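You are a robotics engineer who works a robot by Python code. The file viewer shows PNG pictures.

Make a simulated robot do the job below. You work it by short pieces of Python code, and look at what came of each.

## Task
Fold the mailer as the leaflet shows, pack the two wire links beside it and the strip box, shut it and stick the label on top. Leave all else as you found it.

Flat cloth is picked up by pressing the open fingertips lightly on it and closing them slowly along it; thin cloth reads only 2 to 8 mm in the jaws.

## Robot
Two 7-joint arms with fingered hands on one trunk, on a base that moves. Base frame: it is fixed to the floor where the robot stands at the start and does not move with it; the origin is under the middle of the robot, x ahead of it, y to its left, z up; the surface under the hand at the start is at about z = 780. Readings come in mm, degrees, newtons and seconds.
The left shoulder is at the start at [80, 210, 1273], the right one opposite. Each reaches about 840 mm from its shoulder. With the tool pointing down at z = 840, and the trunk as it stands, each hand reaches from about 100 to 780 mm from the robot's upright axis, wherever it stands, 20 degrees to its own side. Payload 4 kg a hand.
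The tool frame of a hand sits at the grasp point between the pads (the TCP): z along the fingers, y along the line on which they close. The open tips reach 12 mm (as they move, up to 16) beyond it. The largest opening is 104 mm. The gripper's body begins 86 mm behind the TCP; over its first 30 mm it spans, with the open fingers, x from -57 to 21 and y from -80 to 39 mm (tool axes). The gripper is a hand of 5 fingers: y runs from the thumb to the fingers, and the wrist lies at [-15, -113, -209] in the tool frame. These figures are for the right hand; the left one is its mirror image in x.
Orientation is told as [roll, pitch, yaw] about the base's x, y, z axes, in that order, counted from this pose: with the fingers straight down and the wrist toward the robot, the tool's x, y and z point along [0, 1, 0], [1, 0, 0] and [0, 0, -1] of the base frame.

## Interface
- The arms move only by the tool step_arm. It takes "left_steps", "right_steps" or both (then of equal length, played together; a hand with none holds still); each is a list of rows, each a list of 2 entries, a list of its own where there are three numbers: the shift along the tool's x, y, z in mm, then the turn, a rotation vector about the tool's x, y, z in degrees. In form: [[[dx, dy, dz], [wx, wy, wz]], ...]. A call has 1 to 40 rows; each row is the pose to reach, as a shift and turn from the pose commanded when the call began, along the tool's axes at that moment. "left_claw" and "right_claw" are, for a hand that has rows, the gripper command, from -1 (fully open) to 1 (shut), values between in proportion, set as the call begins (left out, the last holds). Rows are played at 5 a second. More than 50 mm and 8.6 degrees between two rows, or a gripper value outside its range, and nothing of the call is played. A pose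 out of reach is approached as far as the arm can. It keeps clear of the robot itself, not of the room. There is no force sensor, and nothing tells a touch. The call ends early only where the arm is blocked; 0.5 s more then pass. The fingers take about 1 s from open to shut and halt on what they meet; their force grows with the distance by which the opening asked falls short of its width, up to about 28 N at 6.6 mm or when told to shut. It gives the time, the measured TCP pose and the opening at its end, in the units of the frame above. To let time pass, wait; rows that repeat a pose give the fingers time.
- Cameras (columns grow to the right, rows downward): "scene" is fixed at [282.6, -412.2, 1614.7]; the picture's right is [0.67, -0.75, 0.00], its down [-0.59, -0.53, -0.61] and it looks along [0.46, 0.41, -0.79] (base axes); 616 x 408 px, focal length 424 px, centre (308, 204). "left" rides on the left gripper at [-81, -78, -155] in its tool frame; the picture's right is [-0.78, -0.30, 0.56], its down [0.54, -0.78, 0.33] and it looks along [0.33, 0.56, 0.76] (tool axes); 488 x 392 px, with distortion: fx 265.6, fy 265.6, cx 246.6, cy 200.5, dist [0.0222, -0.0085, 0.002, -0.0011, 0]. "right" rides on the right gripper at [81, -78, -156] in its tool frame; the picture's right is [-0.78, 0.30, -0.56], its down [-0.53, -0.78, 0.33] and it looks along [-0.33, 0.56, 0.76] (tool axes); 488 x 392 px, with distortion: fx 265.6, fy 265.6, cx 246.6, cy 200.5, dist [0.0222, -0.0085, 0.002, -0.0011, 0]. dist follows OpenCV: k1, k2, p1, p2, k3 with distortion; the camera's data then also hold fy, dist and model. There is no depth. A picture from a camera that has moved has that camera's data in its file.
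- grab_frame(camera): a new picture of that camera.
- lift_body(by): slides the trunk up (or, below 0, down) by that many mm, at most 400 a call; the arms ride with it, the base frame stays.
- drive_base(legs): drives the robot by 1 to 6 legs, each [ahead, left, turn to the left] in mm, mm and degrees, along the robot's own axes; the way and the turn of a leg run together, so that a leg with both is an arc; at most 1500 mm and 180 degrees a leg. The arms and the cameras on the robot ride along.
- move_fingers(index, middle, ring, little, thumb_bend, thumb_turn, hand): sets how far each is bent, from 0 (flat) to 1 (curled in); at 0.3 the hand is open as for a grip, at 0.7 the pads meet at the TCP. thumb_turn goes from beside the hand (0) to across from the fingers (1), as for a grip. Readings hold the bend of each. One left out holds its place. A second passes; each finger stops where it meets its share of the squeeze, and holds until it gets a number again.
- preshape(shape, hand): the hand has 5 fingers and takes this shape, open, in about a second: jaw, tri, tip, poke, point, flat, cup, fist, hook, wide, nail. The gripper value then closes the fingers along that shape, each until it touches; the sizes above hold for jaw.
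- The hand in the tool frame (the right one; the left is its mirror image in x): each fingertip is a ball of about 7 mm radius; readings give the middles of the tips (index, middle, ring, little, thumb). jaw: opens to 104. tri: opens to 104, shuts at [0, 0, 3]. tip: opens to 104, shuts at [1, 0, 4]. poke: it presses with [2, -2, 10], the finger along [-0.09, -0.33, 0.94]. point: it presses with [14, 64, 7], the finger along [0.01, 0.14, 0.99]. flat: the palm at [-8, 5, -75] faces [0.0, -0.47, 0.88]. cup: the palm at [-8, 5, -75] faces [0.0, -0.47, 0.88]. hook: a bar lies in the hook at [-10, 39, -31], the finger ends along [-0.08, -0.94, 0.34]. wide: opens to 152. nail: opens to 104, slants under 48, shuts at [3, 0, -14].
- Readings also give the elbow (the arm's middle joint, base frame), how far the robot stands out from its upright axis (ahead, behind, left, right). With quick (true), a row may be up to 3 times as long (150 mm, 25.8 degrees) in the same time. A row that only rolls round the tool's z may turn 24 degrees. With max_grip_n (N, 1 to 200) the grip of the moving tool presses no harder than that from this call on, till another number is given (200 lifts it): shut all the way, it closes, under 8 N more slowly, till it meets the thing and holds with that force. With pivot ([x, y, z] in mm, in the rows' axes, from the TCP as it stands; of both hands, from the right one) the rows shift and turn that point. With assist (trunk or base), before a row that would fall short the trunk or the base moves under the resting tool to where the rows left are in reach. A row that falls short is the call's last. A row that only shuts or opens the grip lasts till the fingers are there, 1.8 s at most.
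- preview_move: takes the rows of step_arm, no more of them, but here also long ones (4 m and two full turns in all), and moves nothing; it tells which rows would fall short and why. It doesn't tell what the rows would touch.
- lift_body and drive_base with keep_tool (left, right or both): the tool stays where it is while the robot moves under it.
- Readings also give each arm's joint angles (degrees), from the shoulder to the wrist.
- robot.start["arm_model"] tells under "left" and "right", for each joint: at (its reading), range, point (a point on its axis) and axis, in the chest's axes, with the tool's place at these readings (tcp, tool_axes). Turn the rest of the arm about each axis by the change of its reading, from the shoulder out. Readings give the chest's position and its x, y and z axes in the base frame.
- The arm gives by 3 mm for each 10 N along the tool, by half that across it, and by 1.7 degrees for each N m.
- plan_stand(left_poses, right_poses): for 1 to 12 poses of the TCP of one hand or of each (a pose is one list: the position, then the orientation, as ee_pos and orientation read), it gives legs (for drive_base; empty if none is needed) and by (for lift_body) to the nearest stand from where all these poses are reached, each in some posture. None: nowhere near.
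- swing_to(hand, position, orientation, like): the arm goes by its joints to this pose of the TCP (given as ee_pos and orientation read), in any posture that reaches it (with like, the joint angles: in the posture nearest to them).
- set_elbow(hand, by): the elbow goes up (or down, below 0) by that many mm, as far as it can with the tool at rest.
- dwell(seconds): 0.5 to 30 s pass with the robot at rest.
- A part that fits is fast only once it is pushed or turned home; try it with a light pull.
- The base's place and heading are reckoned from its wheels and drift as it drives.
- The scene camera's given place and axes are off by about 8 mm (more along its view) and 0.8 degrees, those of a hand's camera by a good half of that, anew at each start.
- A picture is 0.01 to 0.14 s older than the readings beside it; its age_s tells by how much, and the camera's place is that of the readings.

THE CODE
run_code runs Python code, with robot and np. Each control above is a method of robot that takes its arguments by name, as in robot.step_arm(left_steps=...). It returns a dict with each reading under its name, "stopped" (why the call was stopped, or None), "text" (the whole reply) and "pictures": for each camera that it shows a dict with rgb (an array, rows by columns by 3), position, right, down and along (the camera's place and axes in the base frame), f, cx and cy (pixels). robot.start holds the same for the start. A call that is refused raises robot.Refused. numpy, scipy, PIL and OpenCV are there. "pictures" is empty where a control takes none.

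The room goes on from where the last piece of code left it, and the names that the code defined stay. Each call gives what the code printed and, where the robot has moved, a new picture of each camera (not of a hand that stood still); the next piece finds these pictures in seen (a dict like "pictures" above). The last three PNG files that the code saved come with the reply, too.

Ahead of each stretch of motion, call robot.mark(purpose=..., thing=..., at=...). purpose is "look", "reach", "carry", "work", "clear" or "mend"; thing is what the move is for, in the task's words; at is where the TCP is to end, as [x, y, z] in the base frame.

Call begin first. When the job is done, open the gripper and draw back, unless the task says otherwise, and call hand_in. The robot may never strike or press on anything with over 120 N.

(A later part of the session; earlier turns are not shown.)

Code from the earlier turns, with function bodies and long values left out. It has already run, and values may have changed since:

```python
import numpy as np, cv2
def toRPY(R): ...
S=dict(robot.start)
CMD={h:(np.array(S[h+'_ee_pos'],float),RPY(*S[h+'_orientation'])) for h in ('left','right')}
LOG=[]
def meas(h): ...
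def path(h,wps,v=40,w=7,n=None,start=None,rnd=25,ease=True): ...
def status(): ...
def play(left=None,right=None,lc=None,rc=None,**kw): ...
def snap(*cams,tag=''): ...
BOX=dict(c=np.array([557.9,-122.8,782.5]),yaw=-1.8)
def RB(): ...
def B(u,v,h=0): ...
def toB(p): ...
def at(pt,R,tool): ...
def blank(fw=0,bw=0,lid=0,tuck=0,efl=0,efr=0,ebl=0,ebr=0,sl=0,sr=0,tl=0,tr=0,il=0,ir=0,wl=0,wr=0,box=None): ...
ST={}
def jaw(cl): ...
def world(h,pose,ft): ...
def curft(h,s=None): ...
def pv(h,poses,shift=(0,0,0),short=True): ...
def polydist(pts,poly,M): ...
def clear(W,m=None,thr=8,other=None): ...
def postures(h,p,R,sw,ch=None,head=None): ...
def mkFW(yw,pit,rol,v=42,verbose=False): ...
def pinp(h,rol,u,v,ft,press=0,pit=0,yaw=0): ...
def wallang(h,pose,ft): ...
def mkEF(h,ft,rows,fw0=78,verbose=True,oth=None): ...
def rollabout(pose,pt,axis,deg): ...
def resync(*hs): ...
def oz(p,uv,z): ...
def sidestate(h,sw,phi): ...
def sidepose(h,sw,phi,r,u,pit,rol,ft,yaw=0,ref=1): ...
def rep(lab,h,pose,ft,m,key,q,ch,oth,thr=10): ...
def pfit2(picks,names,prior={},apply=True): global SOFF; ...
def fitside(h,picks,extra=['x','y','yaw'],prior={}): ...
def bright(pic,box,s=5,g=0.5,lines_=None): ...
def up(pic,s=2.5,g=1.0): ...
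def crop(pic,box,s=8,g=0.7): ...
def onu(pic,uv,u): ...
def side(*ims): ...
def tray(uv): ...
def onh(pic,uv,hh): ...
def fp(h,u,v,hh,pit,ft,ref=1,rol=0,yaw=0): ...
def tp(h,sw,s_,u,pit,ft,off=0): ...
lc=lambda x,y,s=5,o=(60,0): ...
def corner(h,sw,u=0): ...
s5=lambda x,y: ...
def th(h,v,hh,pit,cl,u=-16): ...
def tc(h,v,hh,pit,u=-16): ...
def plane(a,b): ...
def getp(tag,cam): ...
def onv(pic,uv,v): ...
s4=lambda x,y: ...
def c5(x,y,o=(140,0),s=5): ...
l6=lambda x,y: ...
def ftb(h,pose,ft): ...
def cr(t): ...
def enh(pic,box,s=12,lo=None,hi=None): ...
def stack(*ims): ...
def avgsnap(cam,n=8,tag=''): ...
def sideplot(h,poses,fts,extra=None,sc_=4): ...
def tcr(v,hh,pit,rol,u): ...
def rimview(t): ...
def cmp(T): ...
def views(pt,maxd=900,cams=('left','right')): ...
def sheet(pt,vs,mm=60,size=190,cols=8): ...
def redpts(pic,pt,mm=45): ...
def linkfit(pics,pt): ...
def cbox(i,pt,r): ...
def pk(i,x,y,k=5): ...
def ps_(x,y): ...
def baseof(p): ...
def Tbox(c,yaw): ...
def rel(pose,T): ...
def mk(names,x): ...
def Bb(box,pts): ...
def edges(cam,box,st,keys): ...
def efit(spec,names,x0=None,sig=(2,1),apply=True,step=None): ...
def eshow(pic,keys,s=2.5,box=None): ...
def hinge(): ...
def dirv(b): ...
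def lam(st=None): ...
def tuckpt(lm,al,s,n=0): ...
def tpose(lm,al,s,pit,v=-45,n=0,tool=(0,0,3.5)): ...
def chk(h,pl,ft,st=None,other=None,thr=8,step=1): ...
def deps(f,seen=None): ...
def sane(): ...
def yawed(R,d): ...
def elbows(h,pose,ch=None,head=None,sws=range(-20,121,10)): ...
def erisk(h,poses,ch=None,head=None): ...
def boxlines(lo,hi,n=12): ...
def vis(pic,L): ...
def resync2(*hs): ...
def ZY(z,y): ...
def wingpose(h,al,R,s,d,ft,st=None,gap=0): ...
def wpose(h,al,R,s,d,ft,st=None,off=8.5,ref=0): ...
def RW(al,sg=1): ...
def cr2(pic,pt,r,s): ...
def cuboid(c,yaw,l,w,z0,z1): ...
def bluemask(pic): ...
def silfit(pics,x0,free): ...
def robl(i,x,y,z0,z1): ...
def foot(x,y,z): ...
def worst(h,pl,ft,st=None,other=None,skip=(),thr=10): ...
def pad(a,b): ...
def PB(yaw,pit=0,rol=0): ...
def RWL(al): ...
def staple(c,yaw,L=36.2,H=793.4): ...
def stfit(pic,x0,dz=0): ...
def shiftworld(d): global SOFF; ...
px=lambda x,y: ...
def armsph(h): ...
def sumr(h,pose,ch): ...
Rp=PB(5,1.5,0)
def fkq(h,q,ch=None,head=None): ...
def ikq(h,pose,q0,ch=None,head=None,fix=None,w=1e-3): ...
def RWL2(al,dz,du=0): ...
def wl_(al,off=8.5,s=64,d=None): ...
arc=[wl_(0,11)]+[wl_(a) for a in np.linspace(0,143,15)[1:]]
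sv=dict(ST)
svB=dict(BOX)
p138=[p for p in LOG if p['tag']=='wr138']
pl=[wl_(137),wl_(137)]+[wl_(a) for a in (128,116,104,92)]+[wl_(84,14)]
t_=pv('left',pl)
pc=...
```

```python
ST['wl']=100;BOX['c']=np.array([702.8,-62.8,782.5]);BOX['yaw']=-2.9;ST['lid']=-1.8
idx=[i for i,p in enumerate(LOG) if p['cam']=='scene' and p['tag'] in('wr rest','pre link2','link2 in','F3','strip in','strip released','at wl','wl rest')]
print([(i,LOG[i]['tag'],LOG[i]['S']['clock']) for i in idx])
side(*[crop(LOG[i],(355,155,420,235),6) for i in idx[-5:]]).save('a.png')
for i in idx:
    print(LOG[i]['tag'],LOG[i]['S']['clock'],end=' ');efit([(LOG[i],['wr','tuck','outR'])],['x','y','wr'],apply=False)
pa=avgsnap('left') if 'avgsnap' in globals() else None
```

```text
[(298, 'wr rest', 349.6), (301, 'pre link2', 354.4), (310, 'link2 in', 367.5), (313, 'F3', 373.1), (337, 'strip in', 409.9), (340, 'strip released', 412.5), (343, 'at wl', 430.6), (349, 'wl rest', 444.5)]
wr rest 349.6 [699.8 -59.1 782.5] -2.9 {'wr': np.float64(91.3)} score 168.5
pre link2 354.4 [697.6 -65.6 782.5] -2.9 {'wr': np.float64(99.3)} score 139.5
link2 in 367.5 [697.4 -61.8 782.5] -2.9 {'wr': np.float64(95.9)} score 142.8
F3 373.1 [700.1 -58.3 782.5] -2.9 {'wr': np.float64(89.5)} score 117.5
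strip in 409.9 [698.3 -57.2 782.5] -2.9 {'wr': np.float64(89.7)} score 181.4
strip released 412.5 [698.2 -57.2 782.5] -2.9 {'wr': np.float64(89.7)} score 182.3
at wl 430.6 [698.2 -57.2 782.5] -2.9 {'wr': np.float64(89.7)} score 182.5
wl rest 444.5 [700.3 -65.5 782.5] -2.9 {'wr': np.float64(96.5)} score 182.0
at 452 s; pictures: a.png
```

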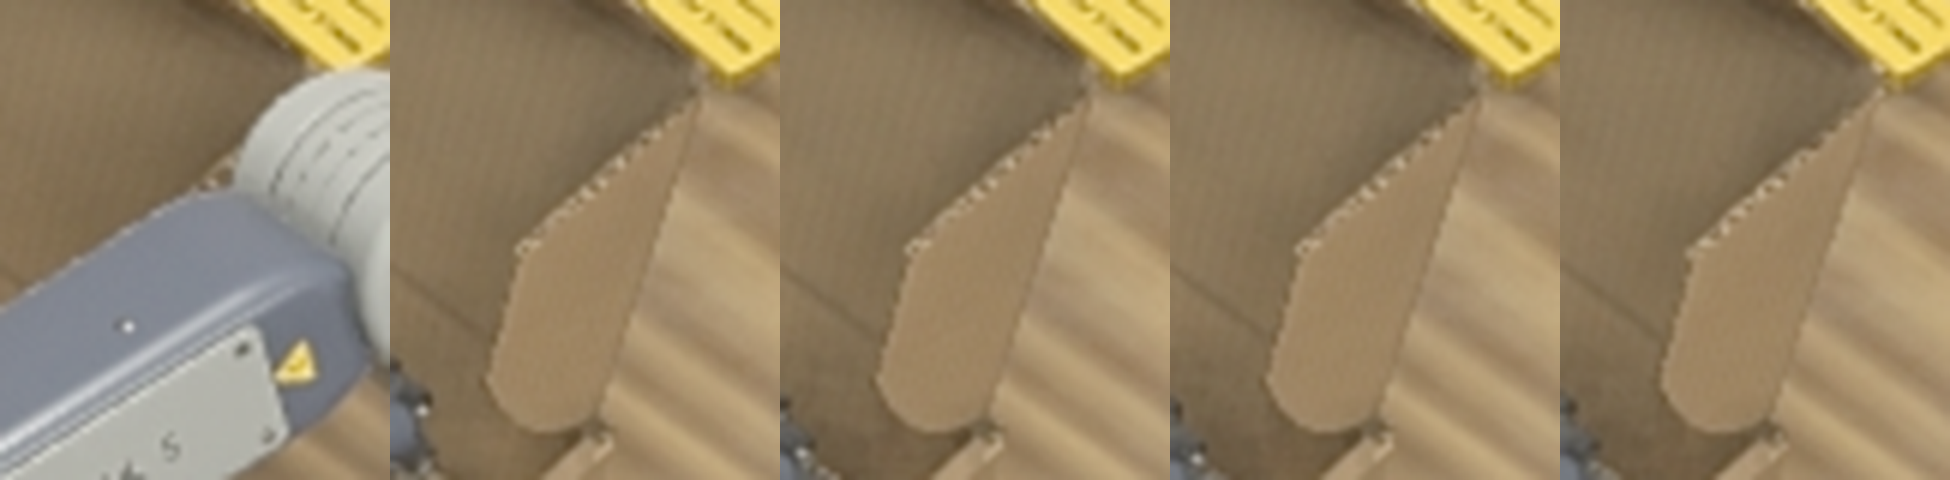

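```python
sane()
ftC=np.array([[6.0,32.5,3.8],[-11.2,33.5,4.1],[-27,33,-0.3],[-42,35,-13],[0.3,-34.5,2.8]])
def stt(lm,al): return dict(ST,lid=lm-(ST['bw']-90),tuck=al)
def cpose(lm,al,s,pit,v=0,n=8.5,yaw=0,ft=None):
    ft=ftC if ft is None else ft
    q=tuckpt(lm,al,s,n);return at(B(q[0],v,q[1]),PB(yaw,pit,0),ft[4]*[-1,1,1])
def lidgap(pose,lm,ft=None):
    f=ftb('left',pose,ftC if ft is None else ft)[:3][:,[0,2]]-hinge()
    return np.round((f@dirv(lm-90)-8.5).min(),1),np.round((f@dirv(lm))[1])
lm0=lam();print(lm0)
keys=[(lm0,45.5,-12),(5,49,-12),(20,55,-12),(35,58,-10),(48,56,-8),(55,55,-3),(55,70,3),(55,85,8),(55,102,14),(60,103,19),(66,102,25),(72,100,30)]
for lm,al,pit in keys:
    p=cpose(lm,al,40,pit,yaw=-8)
    tip=tuckpt(lm,al,80)
    print(round(lm),al,pit,np.round(toB(p[0])),'gap',lidgap(p,lm),'tip',np.round(tip),clear(world('left',p,ftC),blank(**stt(lm,al)),5),sumr('left',p,S['chest position']))
# backstop
ftK=jaw(0.6)
for pit in (30,45):
    Rk=PB(90,pit,0)
    for yaw in (70,80,90):
        Rk=PB(yaw,pit,0)
        pk=at(B(86.1+70/np.tan(np.radians(ST['bw']))+8.5,0,70),Rk,ftK[0])
        print(pit,yaw,np.round(toB(pk[0])),clear(world('right',pk,ftK),blank(**stt(55,55)),12,world('left',cpose(55,55,40,-3,yaw=-8),ftC)),sumr('right',pk,S['chest position']),erisk('right',[pk]))
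```

```text
-6.353577063728653
-6 45.5 -12 [127.  -4. 287.] gap (np.float64(34.1), np.float64(194.0)) tip [ 61. 317.] thumb-tuck -1 {'+': (-40, 120, 17)}
5 49 -12 [ 85.  -4. 282.] gap (np.float64(29.2), np.float64(179.0)) tip [ 14. 303.] thumb-tuck -1 {'+': (-40, 120, 17)}
20 55 -12 [ 33.  -4. 260.] gap (np.float64(18.5), np.float64(160.0)) tip [-42. 267.] thumb-tuck -1 {'+': (-40, 120, 17)}
35 58 -10 [ -9.  -4. 229.] gap (np.float64(7.5), np.float64(147.0)) tip [-83. 222.] thumb-tuck -1 {'+': (-40, 120, 17), '-': (-40, -30, 2)}
48 56 -8 [-38.  -5. 197.] gap (np.float64(-1.2), np.float64(140.0)) tip [-109.  181.] index-lid -1, middle-lid 1, thumb-tuck -1 {'+': (-40, 120, 17), '-': (-40, -20, 3)}
55 55 -3 [-51.  -5. 180.] gap (np.float64(-2.6), np.float64(139.0)) tip [-120.  157.] index-lid -3, middle-lid -1, ring-lid 4, thumb-tuck -1 {'-': (-40, -10, 4), '+': (-20, 120, 15)}
55 70 3 [-48.  -4. 173.] gap (np.float64(-3.5), np.float64(135.0)) tip [-110.  139.] index-lid -4, middle-lid -2, ring-lid 3, thumb-tuck -1 {'-': (-40, -10, 4), '+': (-10, 120, 14)}
55 85 8 [-43.  -4. 167.] gap (np.float64(-3.5), np.float64(129.0)) tip [-96. 123.] index-lid -3, middle-lid -2, ring-lid 3, thumb-tuck -1 {'-': (-40, -10, 4), '+': (0, 120, 13)}
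55 102 14 [-35.  -4. 162.] gap (np.float64(-0.3), np.float64(122.0)) tip [-76. 111.] index-lid -0, middle-lid 2, thumb-tuck -1 {'-': (-40, -10, 4), '+': (0, 120, 13)}
60 103 19 [-41.  -4. 150.] gap (np.float64(-0.2), np.float64(121.0)) tip [-76.  96.] index-lid -0, middle-lid 2, thumb-tuck -1 {'-': (-40, -10, 4), '+': (0, 120, 13)}
66 102 25 [-47.  -4. 136.] gap (np.float64(-0.0), np.float64(122.0)) tip [-77.  78.] index-lid -0, middle-lid 1, ring-lid 5, thumb-tuck -1 {'-': (-40, 0, 5), '+': (10, 120, 12)}
72 100 30 [-52.  -4. 121.] gap (np.float64(-0.7), np.float64(122.0)) tip [-78.  61.] index-lid -1, middle-lid 1, ring-lid 4, thumb-tuck -1 {'-': (-40, 10, 6), '+': (10, 110, 11)}
30 70 [100. -18.  65.] index-bw -2, index-lid -2, thumb-bw -10, thumb-lid -16, wrist-lid 9, wrist-wr 9, cam-lid -8, cam-tuck 7, cam-wr -11 {'+': (-40, 120, 14)} (234, 'cabinet', 20, [451.0, -272.0, 1064.0])
30 80 [103. -18.  65.] index-bw -2, index-lid -2, thumb-bw -14, thumb-lid -14, cam-lid 10, cam-wr 10 {'+': (-40, 120, 14)} (289, 'cabinet', 20, [499.0, -267.0, 1091.0])
30 90 [106. -17.  65.] index-bw -2, index-lid -2, thumb-bw -4, thumb-lid -4 {} (1000000000.0,)
45 70 [101. -16.  60.] index-bw -3, index-lid -3, thumb-bw -10, thumb-lid -18, palm-bw 7, palm-lid -15, palm-ebr 6, palm-wr -15, palm-sr 1, palm-tr 1, palm-ir 2, wrist-bw 7, wrist-lid -7, wrist-ebr 1, wrist-wr -7, wrist-sr -5, wrist-tr -5, wrist-ir -1, cam-wr 11, cam-sr 9, cam-tr 9 {'+': (-40, 120, 14)} (267, 'cabinet', 20, [480.0, -266.0, 1078.0])
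45 80 [103. -16.  60.] index-bw -3, index-lid -3, thumb-bw -14, thumb-lid -17, thumb-wr 11, palm-bw 5, palm-lid -1, palm-ebr 8, palm-wr -1, palm-sr 2, palm-tr 2, palm-ir 4, wrist-bw 1, wrist-lid 3, wrist-ebr 5, wrist-wr 3, wrist-sr -3, wrist-tr -1, wrist-ir 3 {} (1000000000.0,)
45 90 [106. -15.  60.] index-bw -2, index-lid -2, thumb-bw -7, thumb-lid -7, palm-bw 10, palm-lid 11, palm-wr 11, palm-sr 12, wrist-bw 10, wrist-sr 11 {} (1000000000.0,)
at 452 s; pictures: none, as the robot has not moved
```

```python
def cl_(W,m,skip=()):
    best=(99,'')
    for k_,v in W.items():
        for n in ('bw','lid','wr','sr','tr','tuck'):
            if (k_,n) in skip: continue
            d=(polydist(v[:,:3],m[n],m['_'+n])-v[:,3]-1.5).min()
            if d<best[0]: best=(round(d,1),k_+'-'+n)
    return best
def hh(W,O):
    best=(999,'')
    for k_,v in W.items():
        for n,w_ in O.items():
            d=(np.linalg.norm(v[:,None,:3]-w_[None,:,:3],axis=-1)-v[:,None,3]-w_[None,:,3]).min()
            if d<best[0]: best=(round(d),k_+'-'+n)
    return best
m55=blank(**stt(53,55));OL=world('left',cpose(53,55,40,-2,v=-10,yaw=-8),ftC)
res=[]
for cl in (-1,0):
  ftK=jaw(cl)
  for yaw in (20,35,50,65,80,90,100):
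    for pit in (-30,-15,0,12):
      for rol in (-15,0,15):
        Rk=PB(yaw,pit,rol)
        t=np.array([RB().T@(Rk@f) for f in ftK[:3]]);j=np.argmin(t[:,0])
        pk=at(B(86.1+68/np.tan(np.radians(ST['bw']))+8.5,-25,68),Rk,ftK[j])
        W=world('right',pk,ftK)
        c1=cl_({k_:W[k_] for k_ in('thumb','palm','wrist','cam','little')},m55)
        c2=cl_({k_:W[k_] for k_ in('index','middle','ring')},m55)
        if c1[0]<6 or c2[0]<-2: continue
        c3=hh(W,OL)
        o=[x for sw in (0,20,40) for x in postures('right',*pk,sw) if x[1]>5 and x[0][5]<0]
        if o and c3[0]>5: res.append((cl,yaw,pit,rol,j,c1,c2,c3,np.round(o[0][0]).astype(int).tolist()))
for x in res: print(x)
```

```text
(-1, 80, -30, 0, np.int64(0), (np.float64(20.1), 'thumb-lid'), (np.float64(-1.9), 'index-lid'), (16, 'cam-palm'), [-8, 43, 0, 48, 6, -88, -69])
(-1, 80, -30, 15, np.int64(0), (np.float64(19.2), 'thumb-wr'), (np.float64(-0.0), 'index-bw'), (60, 'cam-palm'), [-5, 57, 0, 21, 11, -88, -65])
(-1, 90, -30, 15, np.int64(0), (np.float64(29.9), 'thumb-wr'), (np.float64(-0.0), 'index-bw'), (66, 'cam-palm'), [-6, 62, 0, 12, 10, -85, -74])
(-1, 90, -15, 15, np.int64(0), (np.float64(11.0), 'thumb-bw'), (np.float64(-0.0), 'index-bw'), (93, 'cam-palm'), [0, 61, 0, 9, 23, -83, -86])
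at 452 s; pictures: none, as the robot has not moved
```

```python
ftK=np.array([[6.0,32.5,3.8],[-11.2,33.5,4.1],[-27,33,-0.3],[-42,35,-13],[0.3,-34.5,2.8]])
def rimpin(rol,u,v,press=0,pit0=0):
    from scipy.optimize import fsolve
    def mk_(x): return PB(x[0],x[1],rol)
    def e(x):
        t=(RB().T@mk_(x)@ftK.T).T;return (t[0]-t[4])[1:]
    R=mk_(fsolve(e,[0,0]));t=ftK@R.T
    return (B(u,v,91.5+7-press)-(t[0]+t[4])/2,R)
for rol in (30,38,-38):
    pk=rimpin(rol,-25,-132)
    print(rol,np.round(toRPY(pk[1]),1),ftb('right',pk,ftK).tolist(),sumr('right',pk,S['chest position']),erisk('right',[pk]))
    for lm,al in ((lm0,45.5),(20,55),(35,58),(55,55),(55,102),(72,100),(90,88)):
        print('   ',lm,clear(world('right',pk,ftK),blank(**stt(lm,al)),10,world('left',cpose(lm,al,40,0,v=-10,yaw=-8),ftC)))
top=cpose(lm0,45.5,40,-12,v=-10,n=22,yaw=-8)
p0,R0_=CMD['left']
wL=[(B(10,165,185),ZY((0.42,-0.75,-0.5),(1,0.3,0))),(B(30,150,300),PB(-35,18,-15)),(B(85,70,348),PB(-18,0,-3)),(top[0]+np.array([0,0,14]),top[1]),top]
plL=path('left',wL,v=35,w=6.5)
print(len(plL),pv('left',plL,short=False))
print(worst('left',plL,ftC,thr=25))
```

```text
30 [30.   1.7 -7.5] [[8.6, -132.0, 98.5], [8.2, -146.8, 89.6], [6.3, -162.5, 85.5], [6.8, -182.0, 89.0], [-58.6, -132.0, 98.5]] {'+': (-40, 120, 9), '-': (-30, 90, 13)} (107, 'cabinet', 30, [248.0, -305.0, 1057.0])
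    -6.353577063728653 index-sr 0, index-tr -0, index-ir 2, middle-sr 5, middle-tr 5, thumb-efr 5, thumb-sr -1, thumb-tr -1, thumb-ir 1
    20 index-sr 0, index-tr -0, index-ir 2, middle-sr 5, middle-tr 5, thumb-efr 5, thumb-sr -1, thumb-tr -1, thumb-ir 1
    35 index-wr 8, index-sr 0, index-tr -0, index-ir 2, middle-sr 5, middle-tr 5, thumb-efr 5, thumb-sr -1, thumb-tr -1, thumb-ir 1
    55 index-wr 6, index-sr 0, index-tr -0, index-ir 2, middle-sr 5, middle-tr 5, thumb-efr 5, thumb-wr 9, thumb-sr -1, thumb-tr -1, thumb-ir 1
    55 index-wr 6, index-sr 0, index-tr -0, index-ir 2, middle-sr 5, middle-tr 5, thumb-efr 5, thumb-wr 9, thumb-sr -1, thumb-tr -1, thumb-ir 1
    72 index-lid 8, index-wr 4, index-sr 0, index-tr -0, index-ir 2, middle-sr 5, middle-tr 5, thumb-efr 5, thumb-wr 5, thumb-sr -1, thumb-tr -1, thumb-ir 1
    90 index-lid 6, index-wr 6, index-sr 0, index-tr -0, index-ir 2, middle-sr 5, middle-tr 5, thumb-lid 5, thumb-efr 5, thumb-wr 5, thumb-sr -1, thumb-tr -1, thumb-ir 1
38 [38.   2.3 -7.3] [[8.6, -132.0, 98.5], [8.2, -145.4, 87.6], [6.3, -160.4, 81.4], [6.8, -180.2, 82.1], [-58.6, -132.0, 98.5]] {'+': (-40, 110, 8), '-': (-20, 90, 12)} (106, 'cabinet', 30, [248.0, -297.0, 1055.0])
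    -6.353577063728653 index-sr 0, index-tr -0, index-ir 2, middle-sr 4, middle-tr 4, thumb-efr 5, thumb-sr -1, thumb-tr -1, thumb-ir 1
    20 index-sr 0, index-tr -0, index-ir 2, middle-sr 4, middle-tr 4, thumb-efr 5, thumb-sr -1, thumb-tr -1, thumb-ir 1
    35 index-wr 8, index-sr 0, index-tr -0, index-ir 2, middle-sr 4, middle-tr 4, thumb-efr 5, thumb-sr -1, thumb-tr -1, thumb-ir 1
    55 index-wr 6, index-sr 0, index-tr -0, index-ir 2, middle-sr 4, middle-tr 4, thumb-efr 5, thumb-wr 9, thumb-sr -1, thumb-tr -1, thumb-ir 1
    55 index-wr 6, index-sr 0, index-tr -0, index-ir 2, middle-sr 4, middle-tr 4, thumb-efr 5, thumb-wr 9, thumb-sr -1, thumb-tr -1, thumb-ir 1
    72 index-lid 9, index-wr 4, index-sr 0, index-tr -0, index-ir 2, middle-sr 4, middle-tr 4, thumb-efr 5, thumb-wr 5, thumb-sr -1, thumb-tr -1, thumb-ir 1
    90 index-lid 6, index-wr 6, index-sr 0, index-tr -0, index-ir 2, middle-sr 4, middle-tr 4, thumb-lid 5, thumb-efr 5, thumb-wr 5, thumb-sr -1, thumb-tr -1, thumb-ir 1
-38 [-38.   -3.7  -6.2] [[8.6, -132.0, 98.5], [8.2, -145.7, 108.9], [6.3, -155.4, 122.0], [6.8, -159.4, 141.4], [-58.6, -132.0, 98.5]] {'-': (-40, 10, 6), '+': (10, 120, 12)} (132, 'cabinet', 10, [328.0, -254.0, 1033.0])
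    -6.353577063728653 index-sr 0, index-tr 0, index-ir 2, middle-wr 3, ring-wr 9, thumb-efr 5, thumb-sr -1, thumb-tr -1, thumb-ir 1
    20 index-wr -9, index-sr 0, index-tr 0, index-ir 2, middle-wr -9, ring-wr -9, little-wr 3, thumb-efr 5, thumb-sr -1, thumb-tr -1, thumb-ir 1, palm-wr -18
    35 index-wr -7, index-sr 0, index-tr 0, index-ir 2, middle-wr -9, ring-wr -10, little-wr -0, thumb-efr 5, thumb-sr -1, thumb-tr -1, thumb-ir 1, palm-lid 7, palm-tuck -17, palm-wr -17, wrist-tuck -30
    55 index-lid -8, index-wr -9, index-sr 0, index-tr 0, index-ir 2, middle-lid -6, middle-wr -6, ring-lid 2, ring-wr 2, little-lid 9, little-wr 9, thumb-lid -2, thumb-tuck -5, thumb-efr 5, thumb-wr -5, thumb-sr -1, thumb-tr -1, thumb-ir 1, palm-lid -21, palm-tuck -21, palm-wr 5, palm-other.thumb 16, wrist-tuck 7, wrist-other.thumb -19, wrist-other.palm -13, wrist-other.wrist -20, cam-tuck -13, cam-other.thumb -8
    55 index-lid -8, index-wr -9, index-sr 0, index-tr 0, index-ir 2, middle-lid -6, middle-wr -6, ring-lid 2, ring-wr 2, little-lid 9, little-wr 9, thumb-lid -2, thumb-tuck -17, thumb-efr 5, thumb-wr -5, thumb-sr -1, thumb-tr -1, thumb-ir 1, palm-lid -21, palm-tuck -20, palm-wr 5, palm-other.thumb 7, wrist-other.thumb -4, wrist-other.palm -9, wrist-other.wrist -25, wrist-other.cam 1, cam-other.thumb 6
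    72 index-lid -8, index-wr -7, index-sr 0, index-tr 0, index-ir 2, middle-lid 9, middle-wr 9, thumb-lid -14, thumb-tuck -14, thumb-efr 5, thumb-wr -7, thumb-sr -1, thumb-tr -1, thumb-ir 1, palm-other.index 18, palm-other.thumb 2, palm-other.palm 1, wrist-other.thumb -0, wrist-other.palm -20, wrist-other.wrist -59, wrist-other.cam -39, cam-other.thumb 13, cam-other.palm -11, cam-other.wrist -11
    90 index-lid 6, index-wr 6, index-sr 0, index-tr 0, index-ir 2, thumb-lid 5, thumb-efr 5, thumb-wr 5, thumb-sr -1, thumb-tr -1, thumb-ir 1, palm-other.palm 16, palm-other.wrist 17, wrist-other.palm 8, wrist-other.wrist -64, wrist-other.cam -11, cam-other.palm -19, cam-other.wrist -32, cam-other.cam 10
24 every row is in reach
left fingertips at the last pose, as now bent (base frame): [[869.0, -96.0, 1068.0], [872.0, -79.0, 1068.0], [876.0, -64.0, 1072.0], [884.0, -50.0, 1083.0], [805.0, -78.0, 1083.0]]
{'index-tuck': (-6.0, 14), 'middle-tuck': (2.0, 14), 'thumb-tuck': (10.0, 20), 'ring-tuck': (17.0, 14)}
at 455 s; pictures: scene
```

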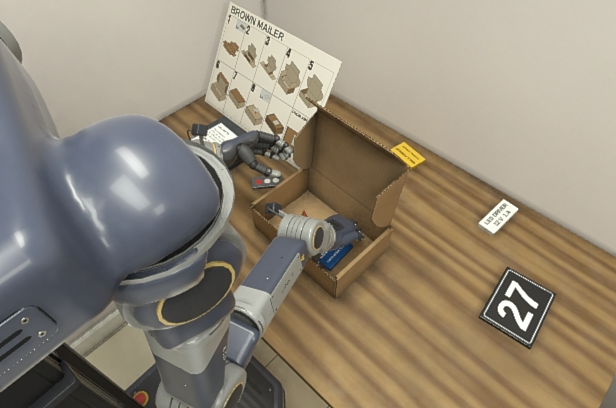

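```python
wL=[(B(12,165,185),ZY((0.42,-0.75,-0.5),(1,0.3,0))),(B(35,165,305),PB(-30,18,-20)),(B(80,105,362),PB(-16,2,-6)),(B(125,25,345),PB(-9,-10,0)),top]
plL=path('left',wL,v=38,w=7)
print(len(plL),pv('left',plL))
print(worst('left',plL,ftC,thr=25))
pk=rimpin(30,-25,-132);Rk=pk[1]
ftO=curft('right');ftO[0]=[6,55,4]
def poke(al,off=8.5):
    M=blank(**dict(ST,wl=al))['_wl'];return at((M@np.array([84,60,off,1]))[:3],Rk,ftO[0])
for al in (100,94): print(ftb('right',poke(al),ftO)[0],clear(world('right',poke(al),ftO),blank(**dict(ST,wl=al)),15))
pre=poke(100,18)
wR=[(B(-4,-46,45),Rp),(B(-12,5,115),PB(-2,1.5,14)),(pre[0]+RB()@np.array([0,-20,-8]),Rk),pre]
plR=path('right',wR,v=30,w=5)
n=len(plL);plR2=[plR[0]]*0+path('right',wR,n=n-3)
print(len(plR),pv('right',plR2))
OLs=[world('left',p,ftC) for p in plL]
print(worst('right',plR2,ftO,other=OLs,thr=25,skip=('base','TABLE')),erisk('right',plR2[::2]))
```

```text
22 every row is in reach
{'thumb-tuck': (12.0, 21), 'index-tuck': (13.0, 12), 'middle-tuck': (23.0, 12)}
[ 45.2 102.5 178.1] index-wl 0
[ 43.5 108.6 178.3] index-wl 0
11 every row is in reach
{'index-wl': (10.0, 18), 'thumb-fw': (14.0, 0), 'middle-bw': (24.0, 0), 'ring-bw': (24.0, 0), 'palm-tr': (25.0, 0), 'palm-ir': (25.0, 0), 'palm-wr': (25.0, 4), 'middle-wl': (25.0, 18)} (120, 'cabinet', 10, [308.0, -258.0, 1035.0])
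at 458 s; pictures: scene
```

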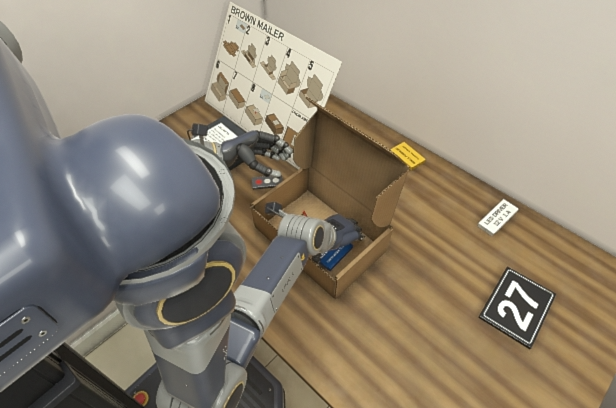

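```python
robot.mark(purpose='reach',thing="the mailer's lid and left wing",at=np.round(top[0],1).tolist())
ok=play(left=plL,right=plR2)
status(); print(S['left_fingertips'],S['right_fingertips'])
pc=snap('scene','left','right',tag='pre poke')
side(eshow(pc['right'],['wl','lid','inL','inB','rimL','tuck'],2,None),eshow(pc['left'],['wl','lid','wr','tuck','fwtop','rimL','rimR'],2,None)).save('a.png')
```

```text
left [ 837.6  -83.5 1077.9] [  0.   12.1 -11. ] err [-1.9  0.7 -0.3] dang [ 0.   0.1 -0.1] gap 51.9 q [-41.9, 62.6, 24.7, 53.9, -27.7, -87.6, 8.9] elb [517.4, 27.2, 1176.3]
right [700.6  28.7 962.1] [30.3  1.9 -7.6] err [ 1.8  0.8 -0.4] dang [ 0.3  0.2 -0.1] gap 97.6 q [2.1, 4.9, -33.1, 103.7, -0.9, -62.8, 50.5] elb [335.9, -221.5, 1029.3]
t 464.9 chest [252.7, -1.8, 1329.6] [246.9, -2.1, 0.1]
[[-5.4, 33.9, 4.0], [11.2, 33.9, 4.1], [26.7, 32.6, -0.5], [41.5, 36.2, -12.3], [-0.3, -35.3, 3.0]] [[5.9, 57.7, 2.2], [-11.4, 57.8, 4.3], [-27.6, 59.1, 0.1], [-43.0, 57.2, -19.1], [-0.6, -59.2, 1.7]]
at 467 s; pictures: scene, right, left, a.png
```

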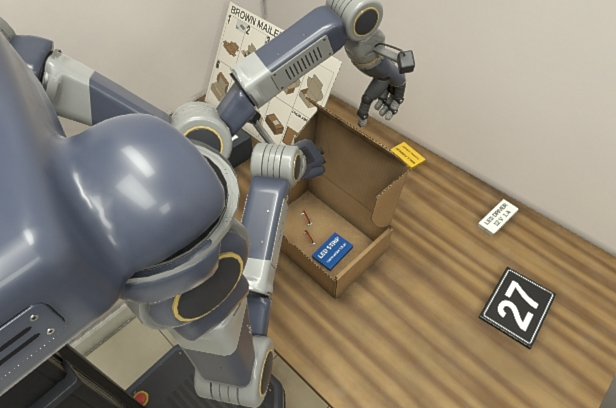

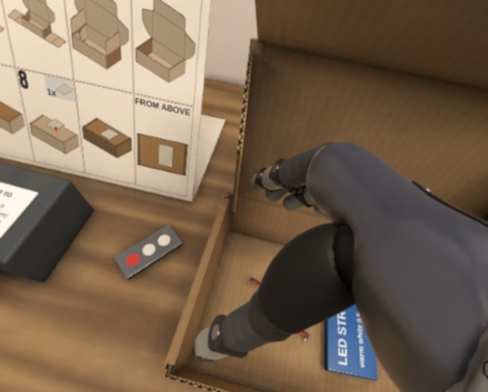

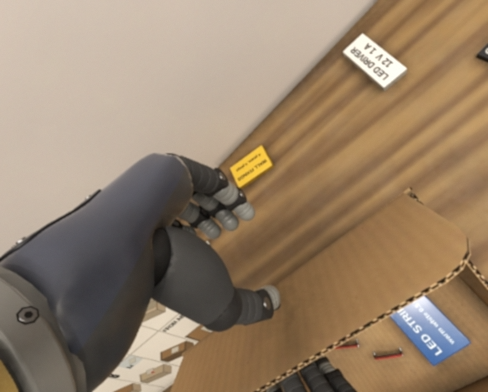

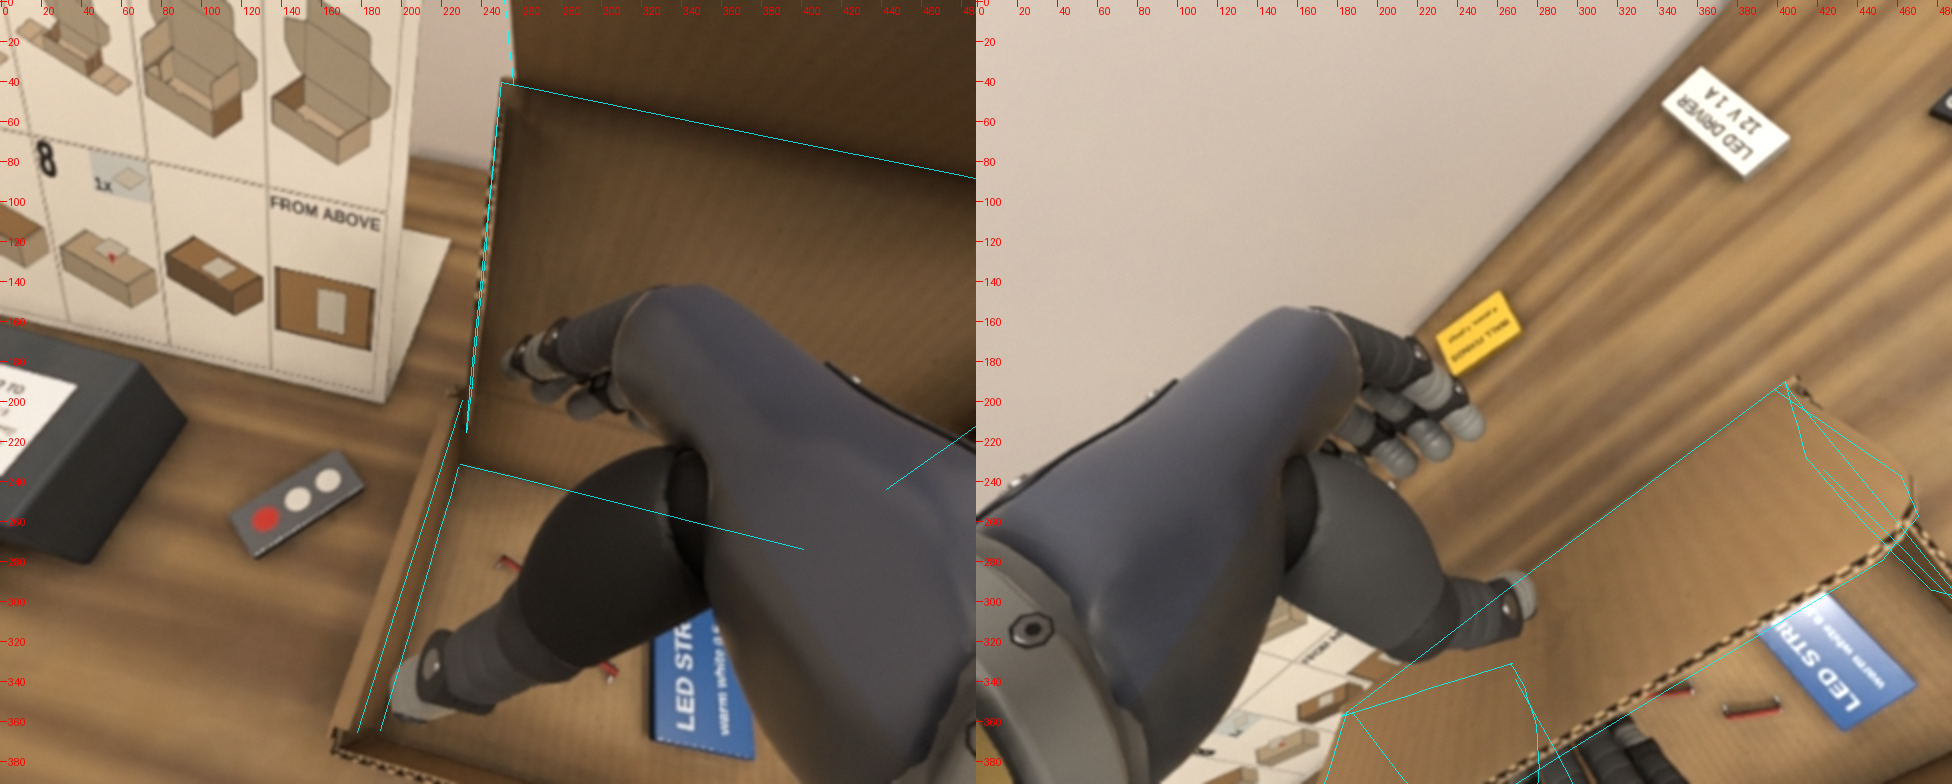

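```python
ftO=curft('right')
pp=poke(93.5); pp=(pp[0]-np.array([1.8,0.8,-0.4]),pp[1])
pl=path('right',[pp],v=7)
print(len(pl),pv('right',pl))
robot.mark(purpose='mend',thing="the mailer's left wing",at=np.round(pp[0],1).tolist())
ok=play(right=pl)
status(); print(ftb('right',meas('right'),curft('right'))[0])
pc=snap('scene','right',tag='poked')
ST['wl']=94
side(eshow(pc['right'],['wl','lid','inL','rimL'],5,(160,20,320,240)),crop(pc['right'],(160,20,320,240),5)).save('a.png')
```

```text
4 every row is in reach
left [ 837.6  -83.6 1078.3] [  0.   12.1 -10.9] err [-1.9  0.6  0.1] dang [ 0.   0.1 -0. ] gap 51.9 q [-41.9, 62.6, 24.7, 53.9, -27.7, -87.6, 8.9] elb [515.9, 34.8, 1176.8]
right [692.7  45.1 962.8] [30.3  1.9 -7.6] err [0.8 0.5 1. ] dang [ 0.3  0.2 -0.1] gap 97.5 q [-0.3, 5.3, -34.6, 103.2, -3.7, -63.1, 54.7] elb [339.6, -219.7, 1029.4]
t 470.3 chest [252.7, -1.9, 1329.6] [246.9, -2.1, 0.1]
[ 42.5 108.7 179.5]
at 472 s; pictures: scene, right, a.png
```

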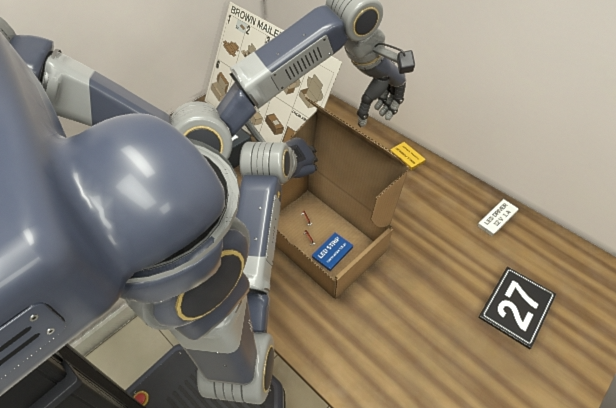

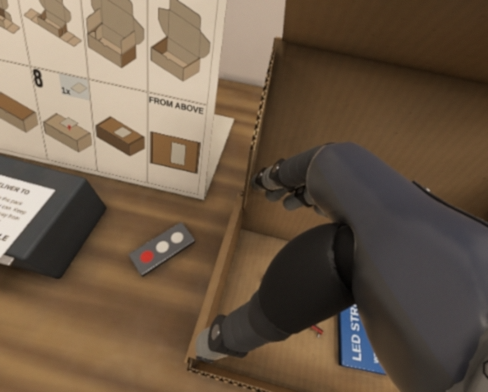

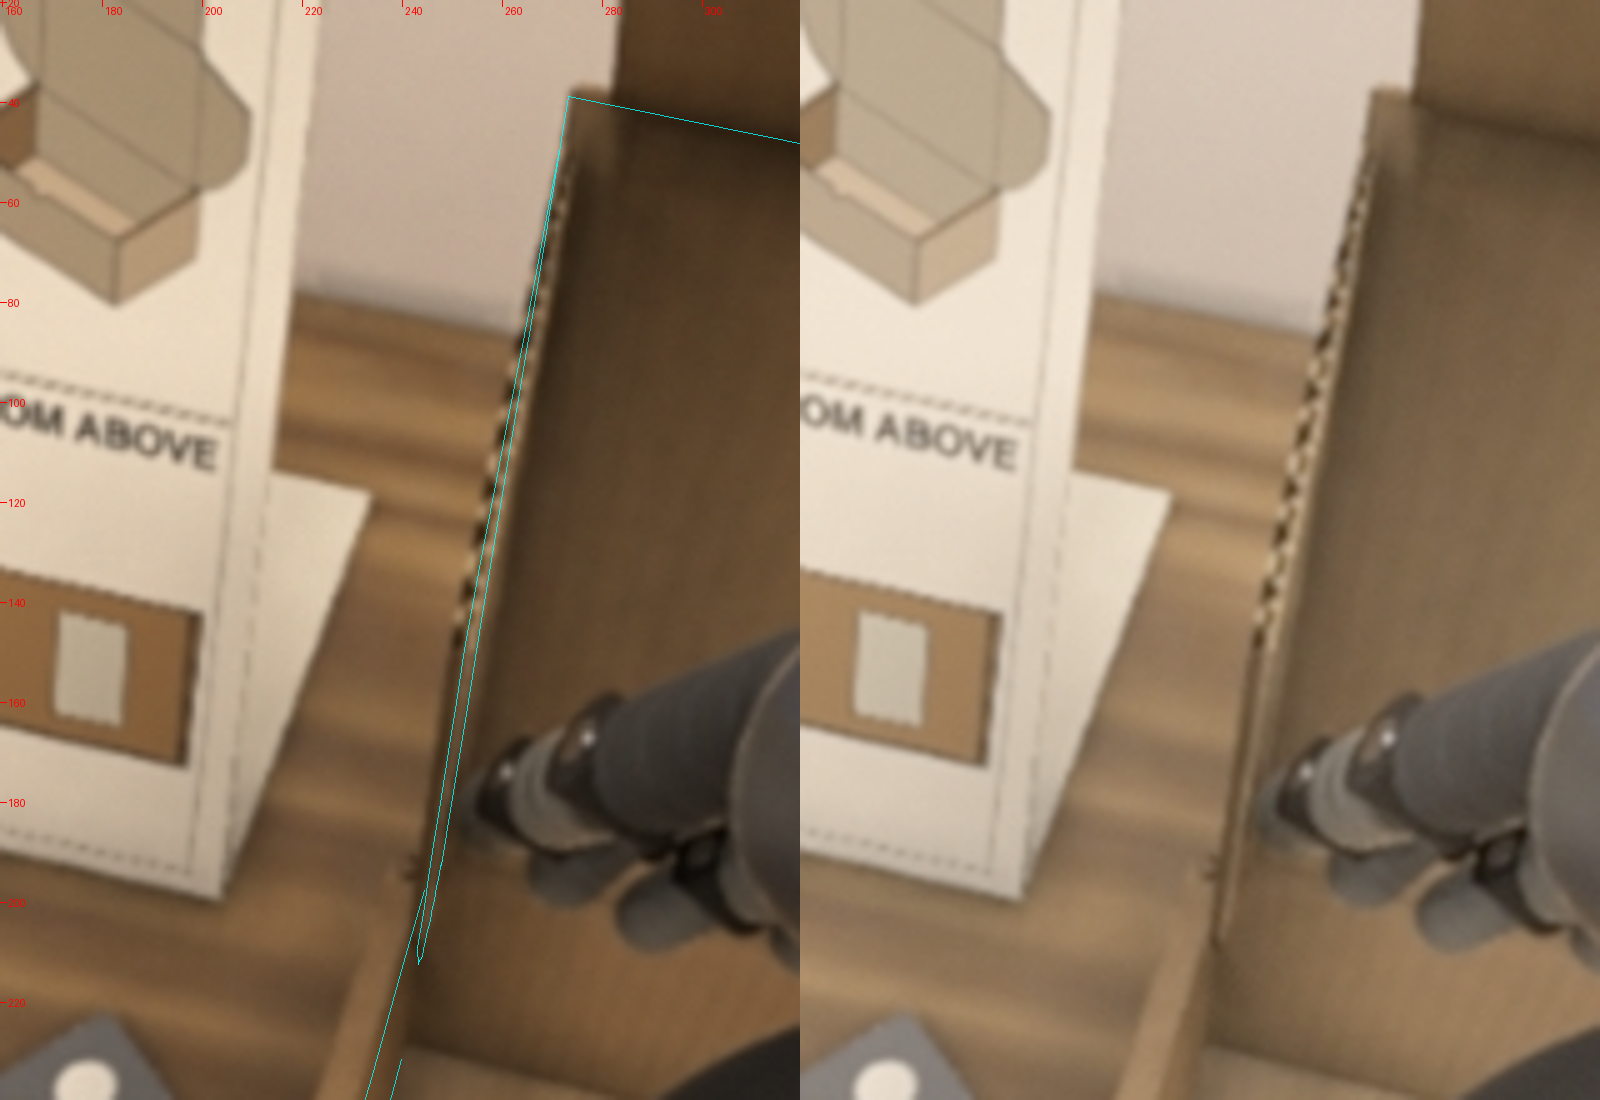

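```python
ST['wl']=93.3
hv=rimpin(30,-25,-132,press=-11)
wR=[(B(-40,40,172),Rk),(B(-50,-110,145),Rk),(hv[0]+RB()@np.array([-8,-3,12]),Rk),hv]
pl=path('right',wR,v=34)
fts=[ftO+(ftK-ftO)*min(1,i/3) for i in range(len(pl))]
t_=pv('right',pl)
print(len(pl),t_,worst('right',pl,fts,other=world('left',meas('left'),ftC),thr=20),erisk('right',pl))
if 'every row is in reach' in t_:
    robot.mark(purpose='reach',thing="the mailer's right rim, to hold it",at=np.round(pk[0],1).tolist())
    ok=play(right=pl,rc=0)
    status(); print(ftb('right',meas('right'),curft('right')),S['right_fingertips'])
    pc=snap('scene','left','right',tag='over rim')
    side(eshow(pc['right'],['wr','wl','lid','inR','inB','inF','rimR','outR','fwtop'],2,None),eshow(pc['scene'],['wl','lid','wr','tuck','fwtop','rimR','outR'],3.5,(230,80,430,304))).save('a.png')
```

```text
10 every row is in reach {'middle-wr': (9.0, 6), 'middle-sr': (9.0, 9), 'middle-tr': (9.0, 9), 'thumb-sr': (10.0, 9), 'thumb-tr': (10.0, 9), 'index-sr': (11.0, 9), 'index-tr': (11.0, 9), 'thumb-ir': (11.0, 9), 'index-ir': (12.0, 9), 'ring-wr': (14.0, 5)} (103, 'cabinet', 20, [266.0, -308.0, 1053.0])
left [ 837.6  -84.  1078.3] [  0.   12.1 -10.9] err [-1.9  0.2  0.1] dang [ 0.   0.1 -0. ] gap 51.9 q [-41.9, 62.7, 24.7, 53.9, -27.7, -87.7, 8.9] elb [515.5, 29.5, 1176.8]
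right [ 671.4 -198.1  894.4] [30.4  1.9 -7.6] err [-0.2 -0.3  1.1] dang [ 0.4  0.1 -0.1] gap 52.1 q [23.2, -8.5, -0.5, 101.5, 36.5, -65.3, -11.7] elb [271.5, -184.1, 1037.1]
t 476.6 chest [252.4, -1.6, 1329.0] [246.9, -2.1, 0.1]
[[   8.7 -132.4  109.9]
 [   8.  -146.6  101.8]
 [   6.2 -163.    95.8]
 [   7.5 -181.4   99.6]
 [ -58.4 -132.1  110.3]] [[5.6, 32.8, 4.4], [-10.7, 33.5, 4.1], [-28.0, 33.3, 1.0], [-41.8, 36.0, -11.6], [0.2, -34.1, 3.3]]
at 477 s; pictures: scene, right, a.png
```

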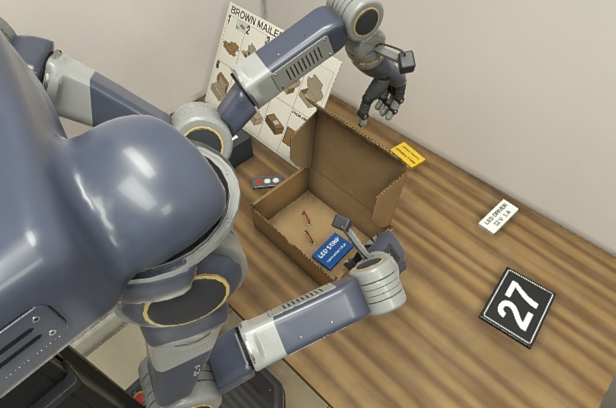

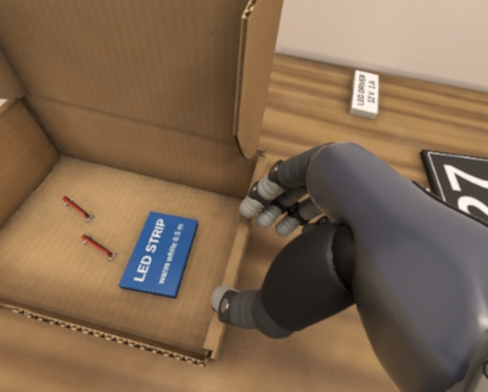

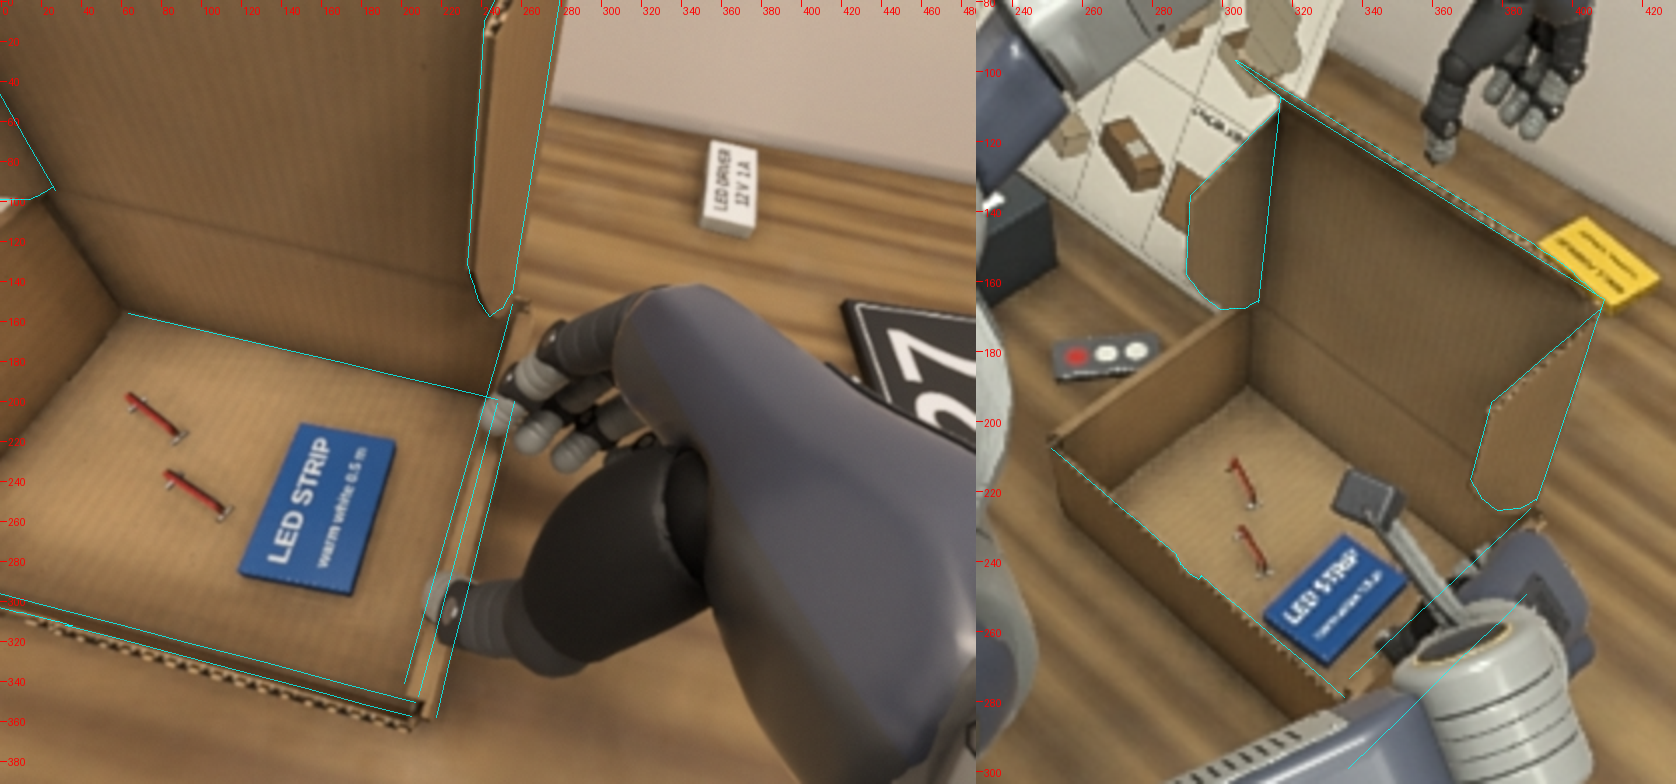

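```python
efit([(pc['right'],['wr','inB','inF','rimR','lid'])],['x','y','yaw','wr'],apply=False)
ftC=curft('left');ST['wr']=94.5
from scipy.interpolate import PchipInterpolator
K1=np.array([(lm0,45.5,-12),(5,49,-12),(20,55,-11),(35,58,-6),(45,59,0),(52,62,5)])
f1=PchipInterpolator(K1[:,0],K1[:,1:])
lms=np.array([lm0+1,-2,3,9,15,21,27,33,39,44,48,52])
seq1=[(l,*f1(l)) for l in lms]
seq2=[(53,68,7),(54,75,10),(55,82,13),(56,89,15),(57,96,17),(58,102,19)]
seq3=[(61,103,22),(64,103,25),(67,102,27),(70,101,29)]
pinK=rimpin(30,-25,-132,press=6)
WR=world('right',rimpin(30,-25,-132),ftK)
for l,a,p_ in seq1+seq2+seq3:
    ps=cpose(l,a,40,p_,v=-10,yaw=-8)
    print(round(l),round(a),round(p_),lidgap(ps,l)[0],np.round(tuckpt(l,a,80)),cl_({k_:WR[k_] for k_ in('cam','wrist','palm')},blank(**stt(l,a))),hh(WR,world('left',ps,ftC)))
allp=[cpose(lm0,45.5,40,-12,v=-10,n=13,yaw=-8)]+[cpose(l,a,40,p_,v=-10,yaw=-8) for l,a,p_ in seq1+seq2+seq3]
print(pv('left',allp))
```

```text
[701.9 -65.  782.5] -3.4 {'wr': np.float64(96.4)} score 203.2
-5 46 -12 36.1 [ 57. 316.] (np.float64(41.9), 'palm-wr') (198, 'palm-thumb')
-2 47 -12 34.8 [ 43. 313.] (np.float64(40.3), 'palm-wr') (191, 'cam-thumb')
3 48 -12 32.5 [ 22. 306.] (np.float64(38.2), 'palm-wr') (176, 'cam-thumb')
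9 51 -12 28.9 [ -2. 295.] (np.float64(36.8), 'palm-wr') (159, 'cam-thumb')
15 53 -12 24.7 [-25. 280.] (np.float64(36.0), 'palm-wr') (143, 'cam-thumb')
21 55 -11 20.5 [-45. 264.] (np.float64(35.1), 'palm-wr') (129, 'cam-thumb')
27 57 -9 16.7 [-63. 247.] (np.float64(34.2), 'palm-wr') (112, 'cam-cam')
33 58 -7 13.5 [-78. 228.] (np.float64(33.3), 'palm-wr') (93, 'cam-cam')
39 58 -4 10.8 [-92. 209.] (np.float64(32.3), 'palm-wr') (76, 'cam-cam')
44 59 -1 9.2 [-102.  191.] (np.float64(31.4), 'palm-wr') (65, 'cam-cam')
48 60 2 7.6 [-108.  176.] (np.float64(30.7), 'palm-wr') (58, 'cam-cam')
52 62 5 5.8 [-112.  159.] (np.float64(30.6), 'palm-lid') (54, 'cam-cam')
53 68 7 4.1 [-110.  148.] (np.float64(30.8), 'palm-lid') (52, 'cam-cam')
54 75 10 3.3 [-105.  137.] (np.float64(31.1), 'palm-lid') (52, 'cam-cam')
55 82 13 3.0 [-99. 126.] (np.float64(31.5), 'palm-lid') (54, 'cam-cam')
56 89 15 2.5 [-92. 117.] (np.float64(32.0), 'palm-lid') (54, 'cam-cam')
57 96 17 2.4 [-84. 108.] (np.float64(32.6), 'palm-lid') (55, 'cam-cam')
58 102 19 3.1 [-77. 102.] (np.float64(33.3), 'palm-wr') (57, 'cam-cam')
61 103 22 3.2 [-76.  93.] (np.float64(35.7), 'palm-lid') (66, 'cam-cam')
64 103 25 3.2 [-76.  84.] (np.float64(38.8), 'palm-wr') (77, 'cam-cam')
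67 102 27 2.4 [-77.  75.] (np.float64(42.3), 'palm-lid') (86, 'cam-cam')
70 101 29 1.8 [-77.  67.] (np.float64(46.2), 'palm-lid') (96, 'cam-cam')
every row is in reach
at 477 s; pictures: scene
```

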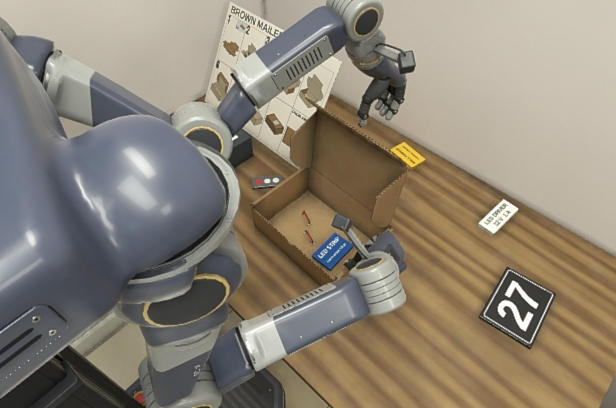

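```python
pinK=rimpin(30,-25,-133.2,press=6.5)
pr=path('right',[pinK],v=7)
L1=[cpose(lm0,45.5,40,-12,v=-10,n=n_,yaw=-8) for n_ in (19,15,12,9.5)]+[cpose(l,a,40,p_,v=-10,yaw=-8) for l,a,p_ in seq1]
t_=pv('left',L1);print(len(pr),t_)
if 'every row is in reach' in t_:
    robot.mark(purpose='work',thing="the mailer's lid",at=np.round(L1[-1][0],1).tolist())
    ok=play(left=L1,right=pr)
    status(); print(ftb('right',meas('right'),curft('right'))); print(ftb('left',meas('left'),curft('left')))
    ST.update(stt(52,62))
    pc=snap('scene','left','right',tag='lean52')
    side(eshow(pc['right'],['wr','wl','lid','tuck','rimR','fwtop'],2,None),eshow(pc['left'],['wl','lid','wr','tuck','fwtop','rimR','rimL'],2,None)).save('a.png')
```

```text
3 every row is in reach
left [656.4 -73.6 973.5] [ -0.2  -4.9 -10.8] err [-1.1  1.5  1.8] dang [-0.2  0.1  0.1] gap 52.2 q [-69.9, 14.1, 22.8, 100.6, -28.5, -77.9, 32.2] elb [339.9, 155.4, 1035.0]
right [ 672.6 -198.3  881.6] [30.4  2.1 -7.7] err [1.1 0.7 5.8] dang [ 0.4  0.3 -0.2] gap 51.9 q [23.1, -8.0, -0.5, 98.5, 37.0, -63.5, -12.8] elb [269.3, -187.3, 1035.0]
t 480.4 chest [249.4, -0.4, 1329.2] [246.8, -2.1, 0.1]
[[  10.7 -131.4   98. ]
 [   9.1 -146.8   88.9]
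 [   7.3 -163.2   82.9]
 [   8.6 -181.6   86.6]
 [ -57.2 -132.2   97.6]]
[[-12.7 -23.2 189.9]
 [-10.5  -6.7 189.8]
 [-10.    8.9 194.2]
 [ -5.4  23.2 206.2]
 [-80.4  -8.6 185. ]]
at 480 s; pictures: scene, right, left, a.png
```

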